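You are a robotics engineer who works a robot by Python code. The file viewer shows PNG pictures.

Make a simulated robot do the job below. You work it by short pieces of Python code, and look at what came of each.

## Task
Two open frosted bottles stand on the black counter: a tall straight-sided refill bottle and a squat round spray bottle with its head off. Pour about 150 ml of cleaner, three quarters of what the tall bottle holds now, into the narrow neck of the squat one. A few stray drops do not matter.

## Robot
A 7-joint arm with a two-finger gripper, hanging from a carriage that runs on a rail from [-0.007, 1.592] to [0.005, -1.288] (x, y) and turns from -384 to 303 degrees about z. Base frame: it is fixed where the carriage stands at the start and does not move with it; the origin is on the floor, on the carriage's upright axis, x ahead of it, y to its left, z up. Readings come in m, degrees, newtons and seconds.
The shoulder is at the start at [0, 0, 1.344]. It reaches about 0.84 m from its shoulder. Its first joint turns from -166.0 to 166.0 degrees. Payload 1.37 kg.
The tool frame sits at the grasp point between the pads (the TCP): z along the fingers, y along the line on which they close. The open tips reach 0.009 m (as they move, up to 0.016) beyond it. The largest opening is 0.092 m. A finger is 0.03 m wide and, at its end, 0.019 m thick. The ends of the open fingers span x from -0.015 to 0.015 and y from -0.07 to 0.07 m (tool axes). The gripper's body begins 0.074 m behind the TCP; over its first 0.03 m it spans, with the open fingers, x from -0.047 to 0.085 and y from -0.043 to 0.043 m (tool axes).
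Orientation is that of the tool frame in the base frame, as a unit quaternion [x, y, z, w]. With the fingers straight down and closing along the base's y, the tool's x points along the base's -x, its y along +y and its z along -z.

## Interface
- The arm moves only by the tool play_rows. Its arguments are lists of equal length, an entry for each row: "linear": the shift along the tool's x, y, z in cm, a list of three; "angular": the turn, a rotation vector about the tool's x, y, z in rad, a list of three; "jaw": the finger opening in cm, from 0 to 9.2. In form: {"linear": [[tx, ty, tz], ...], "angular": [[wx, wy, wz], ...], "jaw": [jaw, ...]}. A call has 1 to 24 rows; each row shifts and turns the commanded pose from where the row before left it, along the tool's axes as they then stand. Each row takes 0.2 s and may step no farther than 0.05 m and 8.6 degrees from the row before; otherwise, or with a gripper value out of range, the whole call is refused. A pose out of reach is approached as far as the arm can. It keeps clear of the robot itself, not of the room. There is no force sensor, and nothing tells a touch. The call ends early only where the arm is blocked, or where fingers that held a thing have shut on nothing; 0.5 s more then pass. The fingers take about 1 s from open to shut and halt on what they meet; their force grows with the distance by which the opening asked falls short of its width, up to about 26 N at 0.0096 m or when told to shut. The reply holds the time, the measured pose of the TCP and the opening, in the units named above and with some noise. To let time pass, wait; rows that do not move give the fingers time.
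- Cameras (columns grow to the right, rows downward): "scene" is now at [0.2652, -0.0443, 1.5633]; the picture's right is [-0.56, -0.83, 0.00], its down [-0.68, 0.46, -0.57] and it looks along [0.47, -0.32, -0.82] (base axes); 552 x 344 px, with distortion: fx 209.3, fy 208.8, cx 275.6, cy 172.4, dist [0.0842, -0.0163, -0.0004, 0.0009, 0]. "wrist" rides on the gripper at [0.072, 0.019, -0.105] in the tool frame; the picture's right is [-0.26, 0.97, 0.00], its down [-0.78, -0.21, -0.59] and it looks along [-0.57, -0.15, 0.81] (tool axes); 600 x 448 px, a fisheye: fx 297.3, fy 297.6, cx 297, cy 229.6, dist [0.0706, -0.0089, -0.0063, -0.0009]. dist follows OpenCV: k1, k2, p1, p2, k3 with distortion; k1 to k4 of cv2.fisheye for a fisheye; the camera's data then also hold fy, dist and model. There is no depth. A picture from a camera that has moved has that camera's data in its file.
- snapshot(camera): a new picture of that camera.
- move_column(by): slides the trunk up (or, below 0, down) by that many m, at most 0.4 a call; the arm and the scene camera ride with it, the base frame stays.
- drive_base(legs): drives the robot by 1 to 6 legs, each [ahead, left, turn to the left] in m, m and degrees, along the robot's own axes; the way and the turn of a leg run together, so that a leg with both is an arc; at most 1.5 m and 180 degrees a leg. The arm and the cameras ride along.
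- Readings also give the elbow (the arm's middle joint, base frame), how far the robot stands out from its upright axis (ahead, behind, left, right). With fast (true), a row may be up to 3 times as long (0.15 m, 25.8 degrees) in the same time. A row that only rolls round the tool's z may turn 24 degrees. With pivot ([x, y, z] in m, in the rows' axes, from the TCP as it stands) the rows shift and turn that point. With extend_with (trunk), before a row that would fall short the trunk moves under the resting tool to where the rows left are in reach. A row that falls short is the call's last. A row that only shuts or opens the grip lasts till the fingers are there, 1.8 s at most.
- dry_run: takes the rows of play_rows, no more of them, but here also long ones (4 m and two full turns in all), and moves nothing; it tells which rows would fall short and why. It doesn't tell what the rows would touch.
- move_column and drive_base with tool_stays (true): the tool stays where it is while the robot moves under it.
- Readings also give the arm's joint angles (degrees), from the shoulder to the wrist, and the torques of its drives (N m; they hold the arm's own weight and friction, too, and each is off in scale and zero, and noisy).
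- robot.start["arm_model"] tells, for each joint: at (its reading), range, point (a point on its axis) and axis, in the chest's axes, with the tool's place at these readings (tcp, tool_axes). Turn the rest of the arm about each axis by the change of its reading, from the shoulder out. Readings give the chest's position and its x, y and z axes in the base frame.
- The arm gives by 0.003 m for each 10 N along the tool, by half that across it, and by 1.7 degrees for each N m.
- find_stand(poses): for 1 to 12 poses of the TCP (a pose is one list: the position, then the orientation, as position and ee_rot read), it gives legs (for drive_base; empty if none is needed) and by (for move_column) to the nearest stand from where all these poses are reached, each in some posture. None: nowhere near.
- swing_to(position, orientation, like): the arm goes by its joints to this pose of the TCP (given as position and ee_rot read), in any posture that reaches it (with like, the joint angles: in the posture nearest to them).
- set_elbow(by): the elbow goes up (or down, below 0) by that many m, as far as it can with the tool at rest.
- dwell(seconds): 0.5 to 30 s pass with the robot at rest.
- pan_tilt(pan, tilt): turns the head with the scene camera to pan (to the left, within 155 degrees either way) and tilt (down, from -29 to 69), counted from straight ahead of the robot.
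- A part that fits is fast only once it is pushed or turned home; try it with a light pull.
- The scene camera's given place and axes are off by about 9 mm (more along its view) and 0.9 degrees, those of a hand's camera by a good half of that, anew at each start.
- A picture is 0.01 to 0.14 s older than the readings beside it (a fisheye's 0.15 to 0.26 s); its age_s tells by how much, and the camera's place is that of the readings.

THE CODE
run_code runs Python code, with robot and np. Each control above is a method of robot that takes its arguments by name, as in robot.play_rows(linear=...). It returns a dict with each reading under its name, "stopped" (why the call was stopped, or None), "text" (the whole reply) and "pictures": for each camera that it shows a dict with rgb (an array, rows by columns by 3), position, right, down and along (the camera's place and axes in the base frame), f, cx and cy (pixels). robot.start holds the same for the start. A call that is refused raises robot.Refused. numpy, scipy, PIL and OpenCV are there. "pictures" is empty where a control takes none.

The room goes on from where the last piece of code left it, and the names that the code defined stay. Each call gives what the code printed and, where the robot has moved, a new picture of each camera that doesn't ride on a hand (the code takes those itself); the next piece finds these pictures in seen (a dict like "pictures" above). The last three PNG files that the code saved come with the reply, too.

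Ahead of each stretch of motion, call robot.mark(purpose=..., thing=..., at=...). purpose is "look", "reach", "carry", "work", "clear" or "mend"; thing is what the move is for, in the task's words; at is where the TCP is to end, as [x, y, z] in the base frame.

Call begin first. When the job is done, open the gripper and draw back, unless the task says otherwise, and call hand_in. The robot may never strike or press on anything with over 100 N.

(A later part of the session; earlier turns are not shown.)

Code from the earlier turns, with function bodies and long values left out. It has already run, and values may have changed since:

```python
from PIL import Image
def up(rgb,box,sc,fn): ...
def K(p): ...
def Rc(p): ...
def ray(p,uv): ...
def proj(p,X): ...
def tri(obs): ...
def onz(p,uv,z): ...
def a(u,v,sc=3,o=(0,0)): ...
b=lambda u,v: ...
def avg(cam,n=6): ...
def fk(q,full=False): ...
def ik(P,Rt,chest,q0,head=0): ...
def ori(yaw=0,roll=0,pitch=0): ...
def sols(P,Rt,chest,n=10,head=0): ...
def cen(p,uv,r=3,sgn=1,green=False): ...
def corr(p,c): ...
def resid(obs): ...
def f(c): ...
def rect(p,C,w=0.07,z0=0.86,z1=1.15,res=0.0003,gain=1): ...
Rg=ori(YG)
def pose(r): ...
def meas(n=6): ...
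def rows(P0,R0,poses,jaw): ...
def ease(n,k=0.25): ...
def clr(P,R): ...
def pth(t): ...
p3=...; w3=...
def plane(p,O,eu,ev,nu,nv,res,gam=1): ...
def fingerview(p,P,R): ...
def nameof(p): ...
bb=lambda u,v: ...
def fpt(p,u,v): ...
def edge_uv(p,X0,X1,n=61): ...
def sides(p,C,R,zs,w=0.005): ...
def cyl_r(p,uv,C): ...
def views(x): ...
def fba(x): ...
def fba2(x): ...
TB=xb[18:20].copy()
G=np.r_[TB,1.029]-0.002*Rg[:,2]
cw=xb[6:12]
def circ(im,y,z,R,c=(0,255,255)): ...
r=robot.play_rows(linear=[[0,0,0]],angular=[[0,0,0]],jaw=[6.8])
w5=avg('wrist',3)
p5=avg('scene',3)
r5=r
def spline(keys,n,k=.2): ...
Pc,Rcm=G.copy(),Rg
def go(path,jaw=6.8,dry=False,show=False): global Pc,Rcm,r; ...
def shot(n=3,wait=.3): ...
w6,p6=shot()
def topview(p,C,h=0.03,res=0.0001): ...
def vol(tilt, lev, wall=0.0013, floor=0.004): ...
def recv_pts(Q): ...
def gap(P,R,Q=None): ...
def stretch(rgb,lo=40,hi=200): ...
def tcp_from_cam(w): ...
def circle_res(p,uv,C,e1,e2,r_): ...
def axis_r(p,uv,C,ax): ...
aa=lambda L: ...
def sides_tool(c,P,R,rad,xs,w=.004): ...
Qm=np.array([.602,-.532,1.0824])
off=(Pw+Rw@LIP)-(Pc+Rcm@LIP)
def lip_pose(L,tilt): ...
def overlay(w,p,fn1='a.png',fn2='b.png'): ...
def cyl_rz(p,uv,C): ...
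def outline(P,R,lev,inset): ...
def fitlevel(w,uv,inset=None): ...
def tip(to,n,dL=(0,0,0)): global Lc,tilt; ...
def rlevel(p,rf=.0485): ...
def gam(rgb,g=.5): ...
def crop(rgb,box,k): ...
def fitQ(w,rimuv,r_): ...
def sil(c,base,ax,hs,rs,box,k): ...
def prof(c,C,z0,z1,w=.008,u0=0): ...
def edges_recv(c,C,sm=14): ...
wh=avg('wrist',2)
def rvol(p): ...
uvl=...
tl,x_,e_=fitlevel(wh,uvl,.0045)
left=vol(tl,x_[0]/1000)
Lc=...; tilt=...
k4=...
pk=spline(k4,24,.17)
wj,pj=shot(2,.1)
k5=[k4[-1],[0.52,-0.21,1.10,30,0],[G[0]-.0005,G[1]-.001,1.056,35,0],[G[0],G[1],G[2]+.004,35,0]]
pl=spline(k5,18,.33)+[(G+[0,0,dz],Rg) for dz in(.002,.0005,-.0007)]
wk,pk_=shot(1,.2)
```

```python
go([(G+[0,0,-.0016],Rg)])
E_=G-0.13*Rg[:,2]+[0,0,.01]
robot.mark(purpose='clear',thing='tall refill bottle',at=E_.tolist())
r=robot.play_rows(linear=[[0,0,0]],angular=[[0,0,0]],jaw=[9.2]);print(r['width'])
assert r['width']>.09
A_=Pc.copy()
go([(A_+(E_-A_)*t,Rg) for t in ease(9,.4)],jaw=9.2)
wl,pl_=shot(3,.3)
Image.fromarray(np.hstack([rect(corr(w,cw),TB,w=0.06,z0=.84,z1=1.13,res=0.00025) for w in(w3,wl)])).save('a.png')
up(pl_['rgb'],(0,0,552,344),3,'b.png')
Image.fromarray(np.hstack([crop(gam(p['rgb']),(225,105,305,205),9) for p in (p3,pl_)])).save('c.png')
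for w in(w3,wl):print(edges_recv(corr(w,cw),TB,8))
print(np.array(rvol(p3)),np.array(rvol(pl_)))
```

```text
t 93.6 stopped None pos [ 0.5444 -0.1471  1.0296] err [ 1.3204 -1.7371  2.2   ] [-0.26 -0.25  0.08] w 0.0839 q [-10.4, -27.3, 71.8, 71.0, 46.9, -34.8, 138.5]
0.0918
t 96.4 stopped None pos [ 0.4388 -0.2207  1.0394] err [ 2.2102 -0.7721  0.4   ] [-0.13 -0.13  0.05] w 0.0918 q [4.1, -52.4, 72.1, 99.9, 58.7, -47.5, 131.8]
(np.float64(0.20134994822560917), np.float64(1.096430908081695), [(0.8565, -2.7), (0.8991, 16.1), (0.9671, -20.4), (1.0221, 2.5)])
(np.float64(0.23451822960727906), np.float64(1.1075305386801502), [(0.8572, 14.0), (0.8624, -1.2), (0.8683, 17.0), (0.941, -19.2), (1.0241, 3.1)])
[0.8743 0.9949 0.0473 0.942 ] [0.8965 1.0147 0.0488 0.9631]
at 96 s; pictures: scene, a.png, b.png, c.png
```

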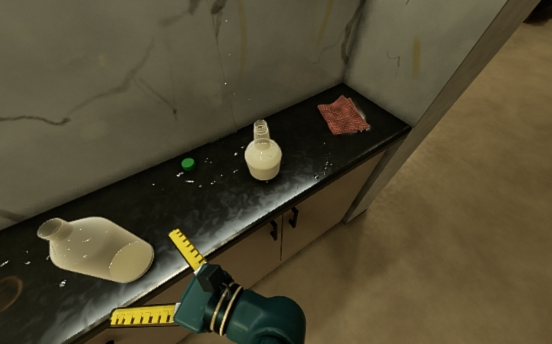

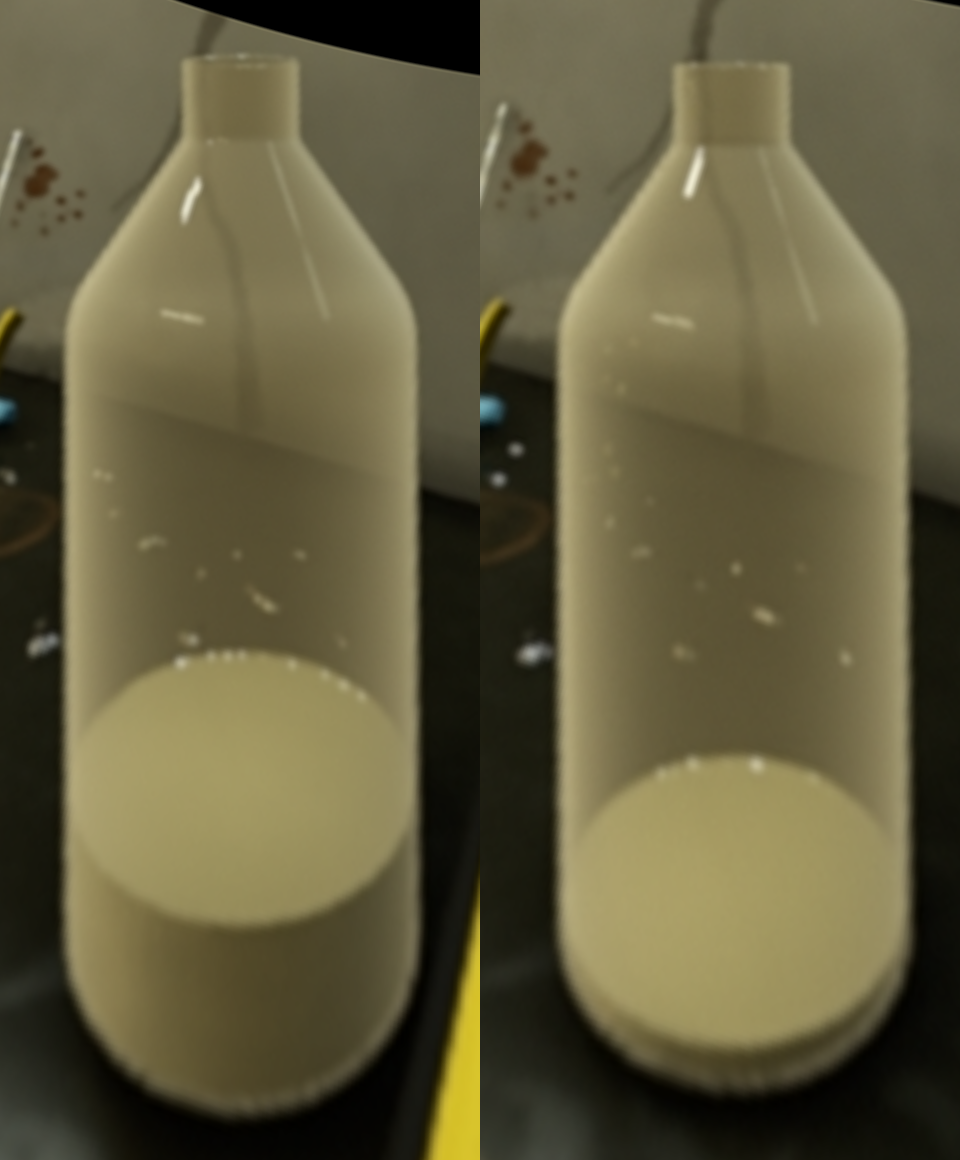

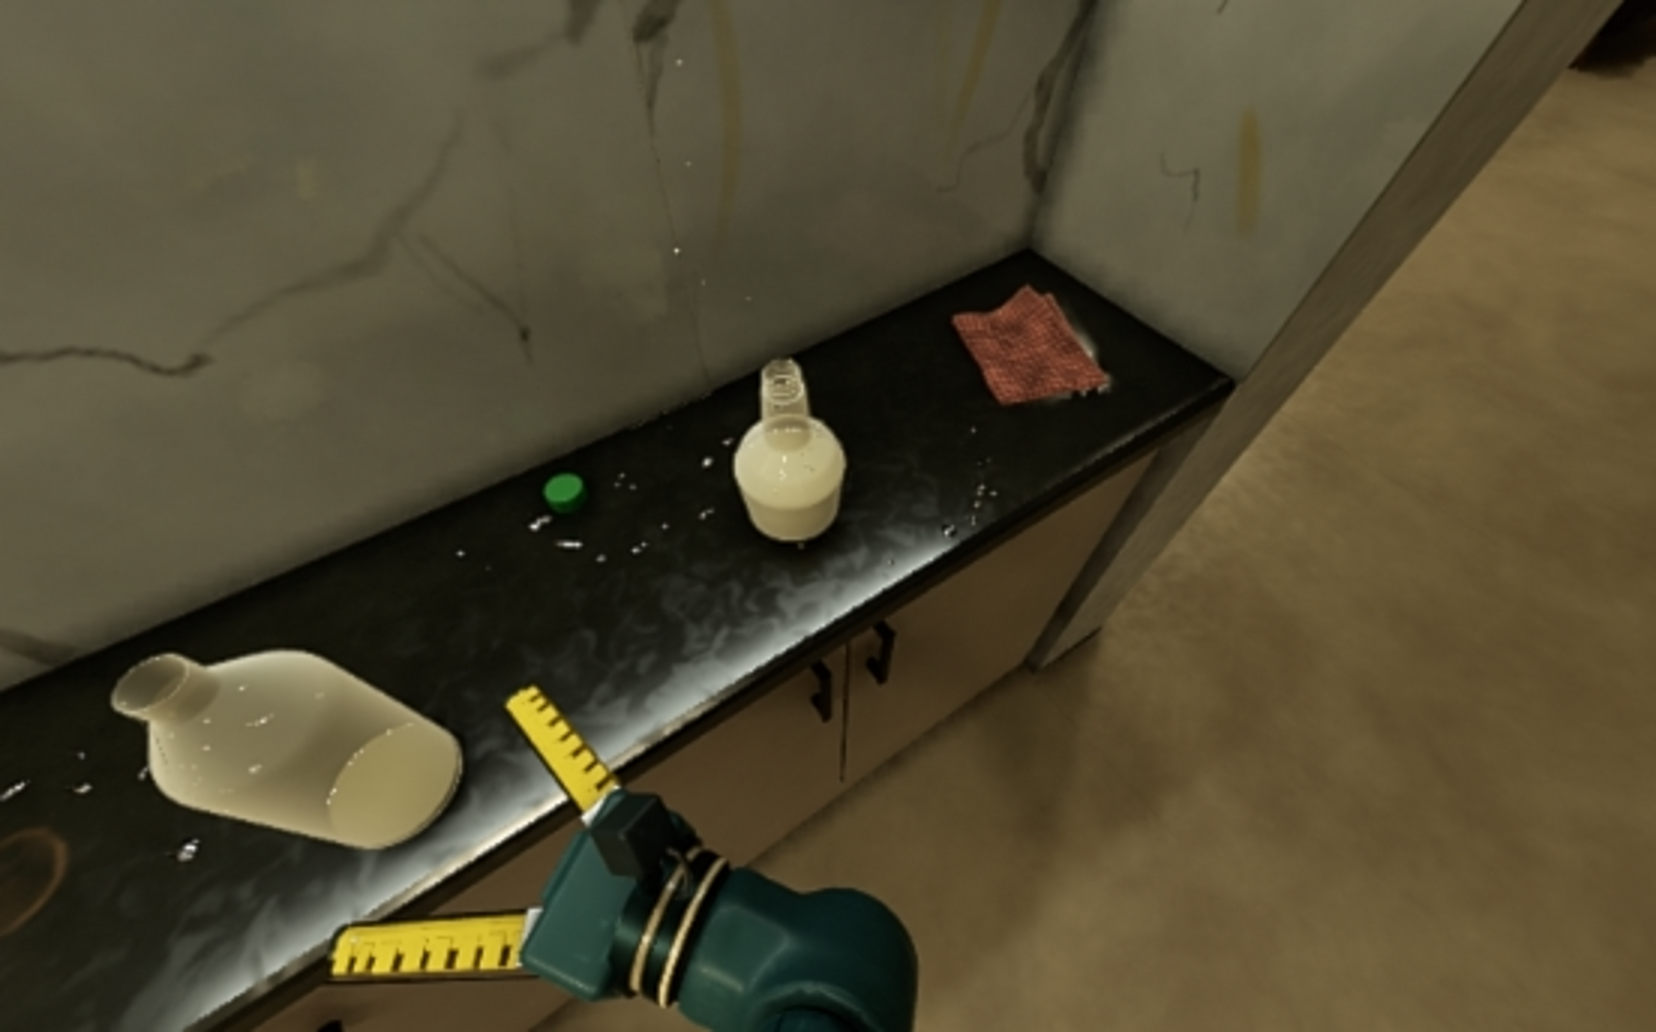

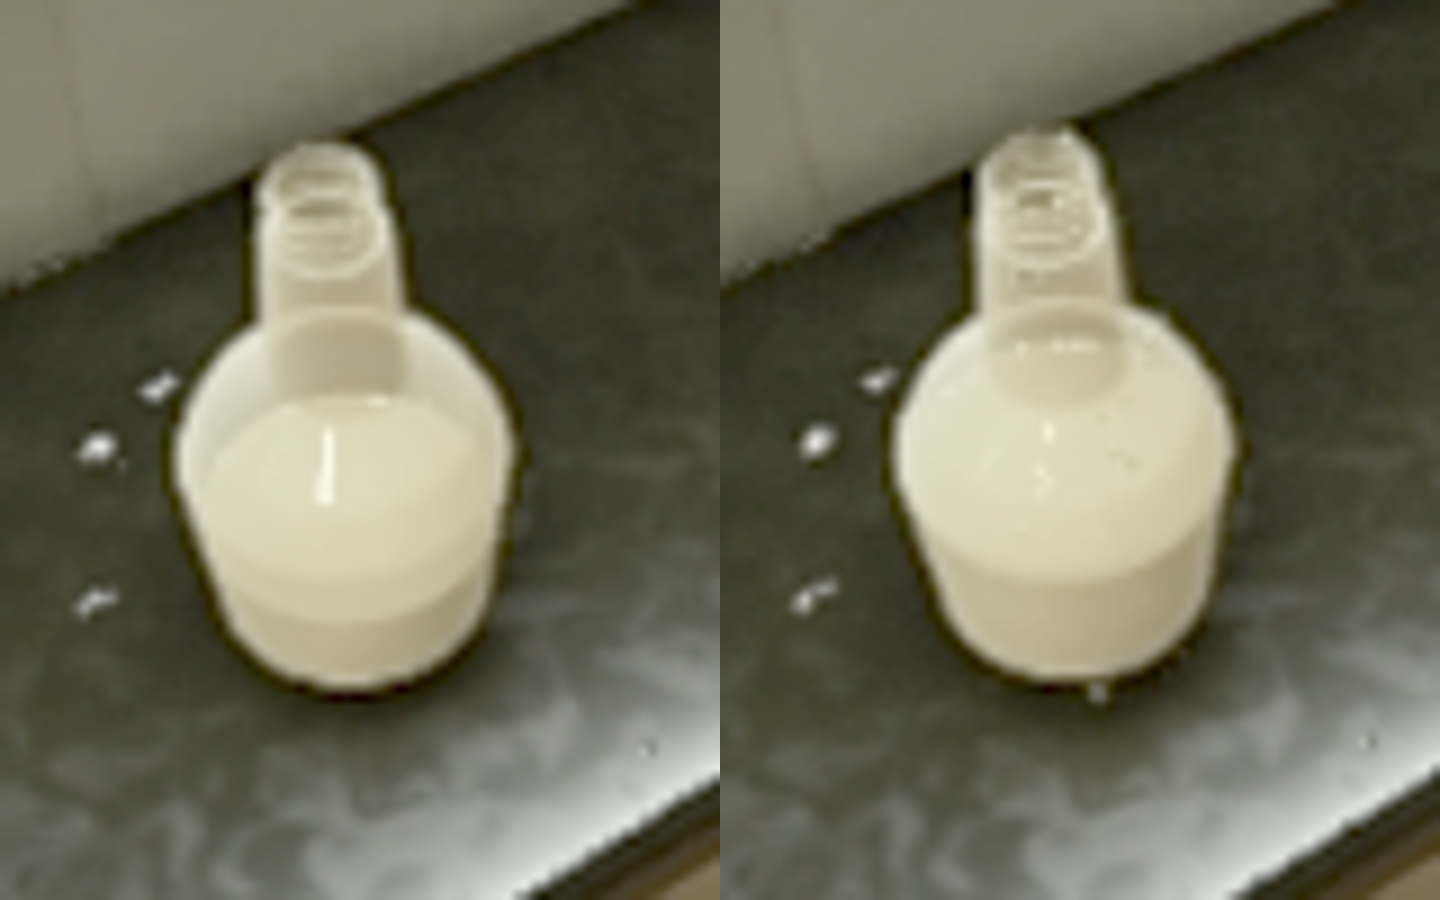

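Request:
hand_in()

```text
Handed in.
```

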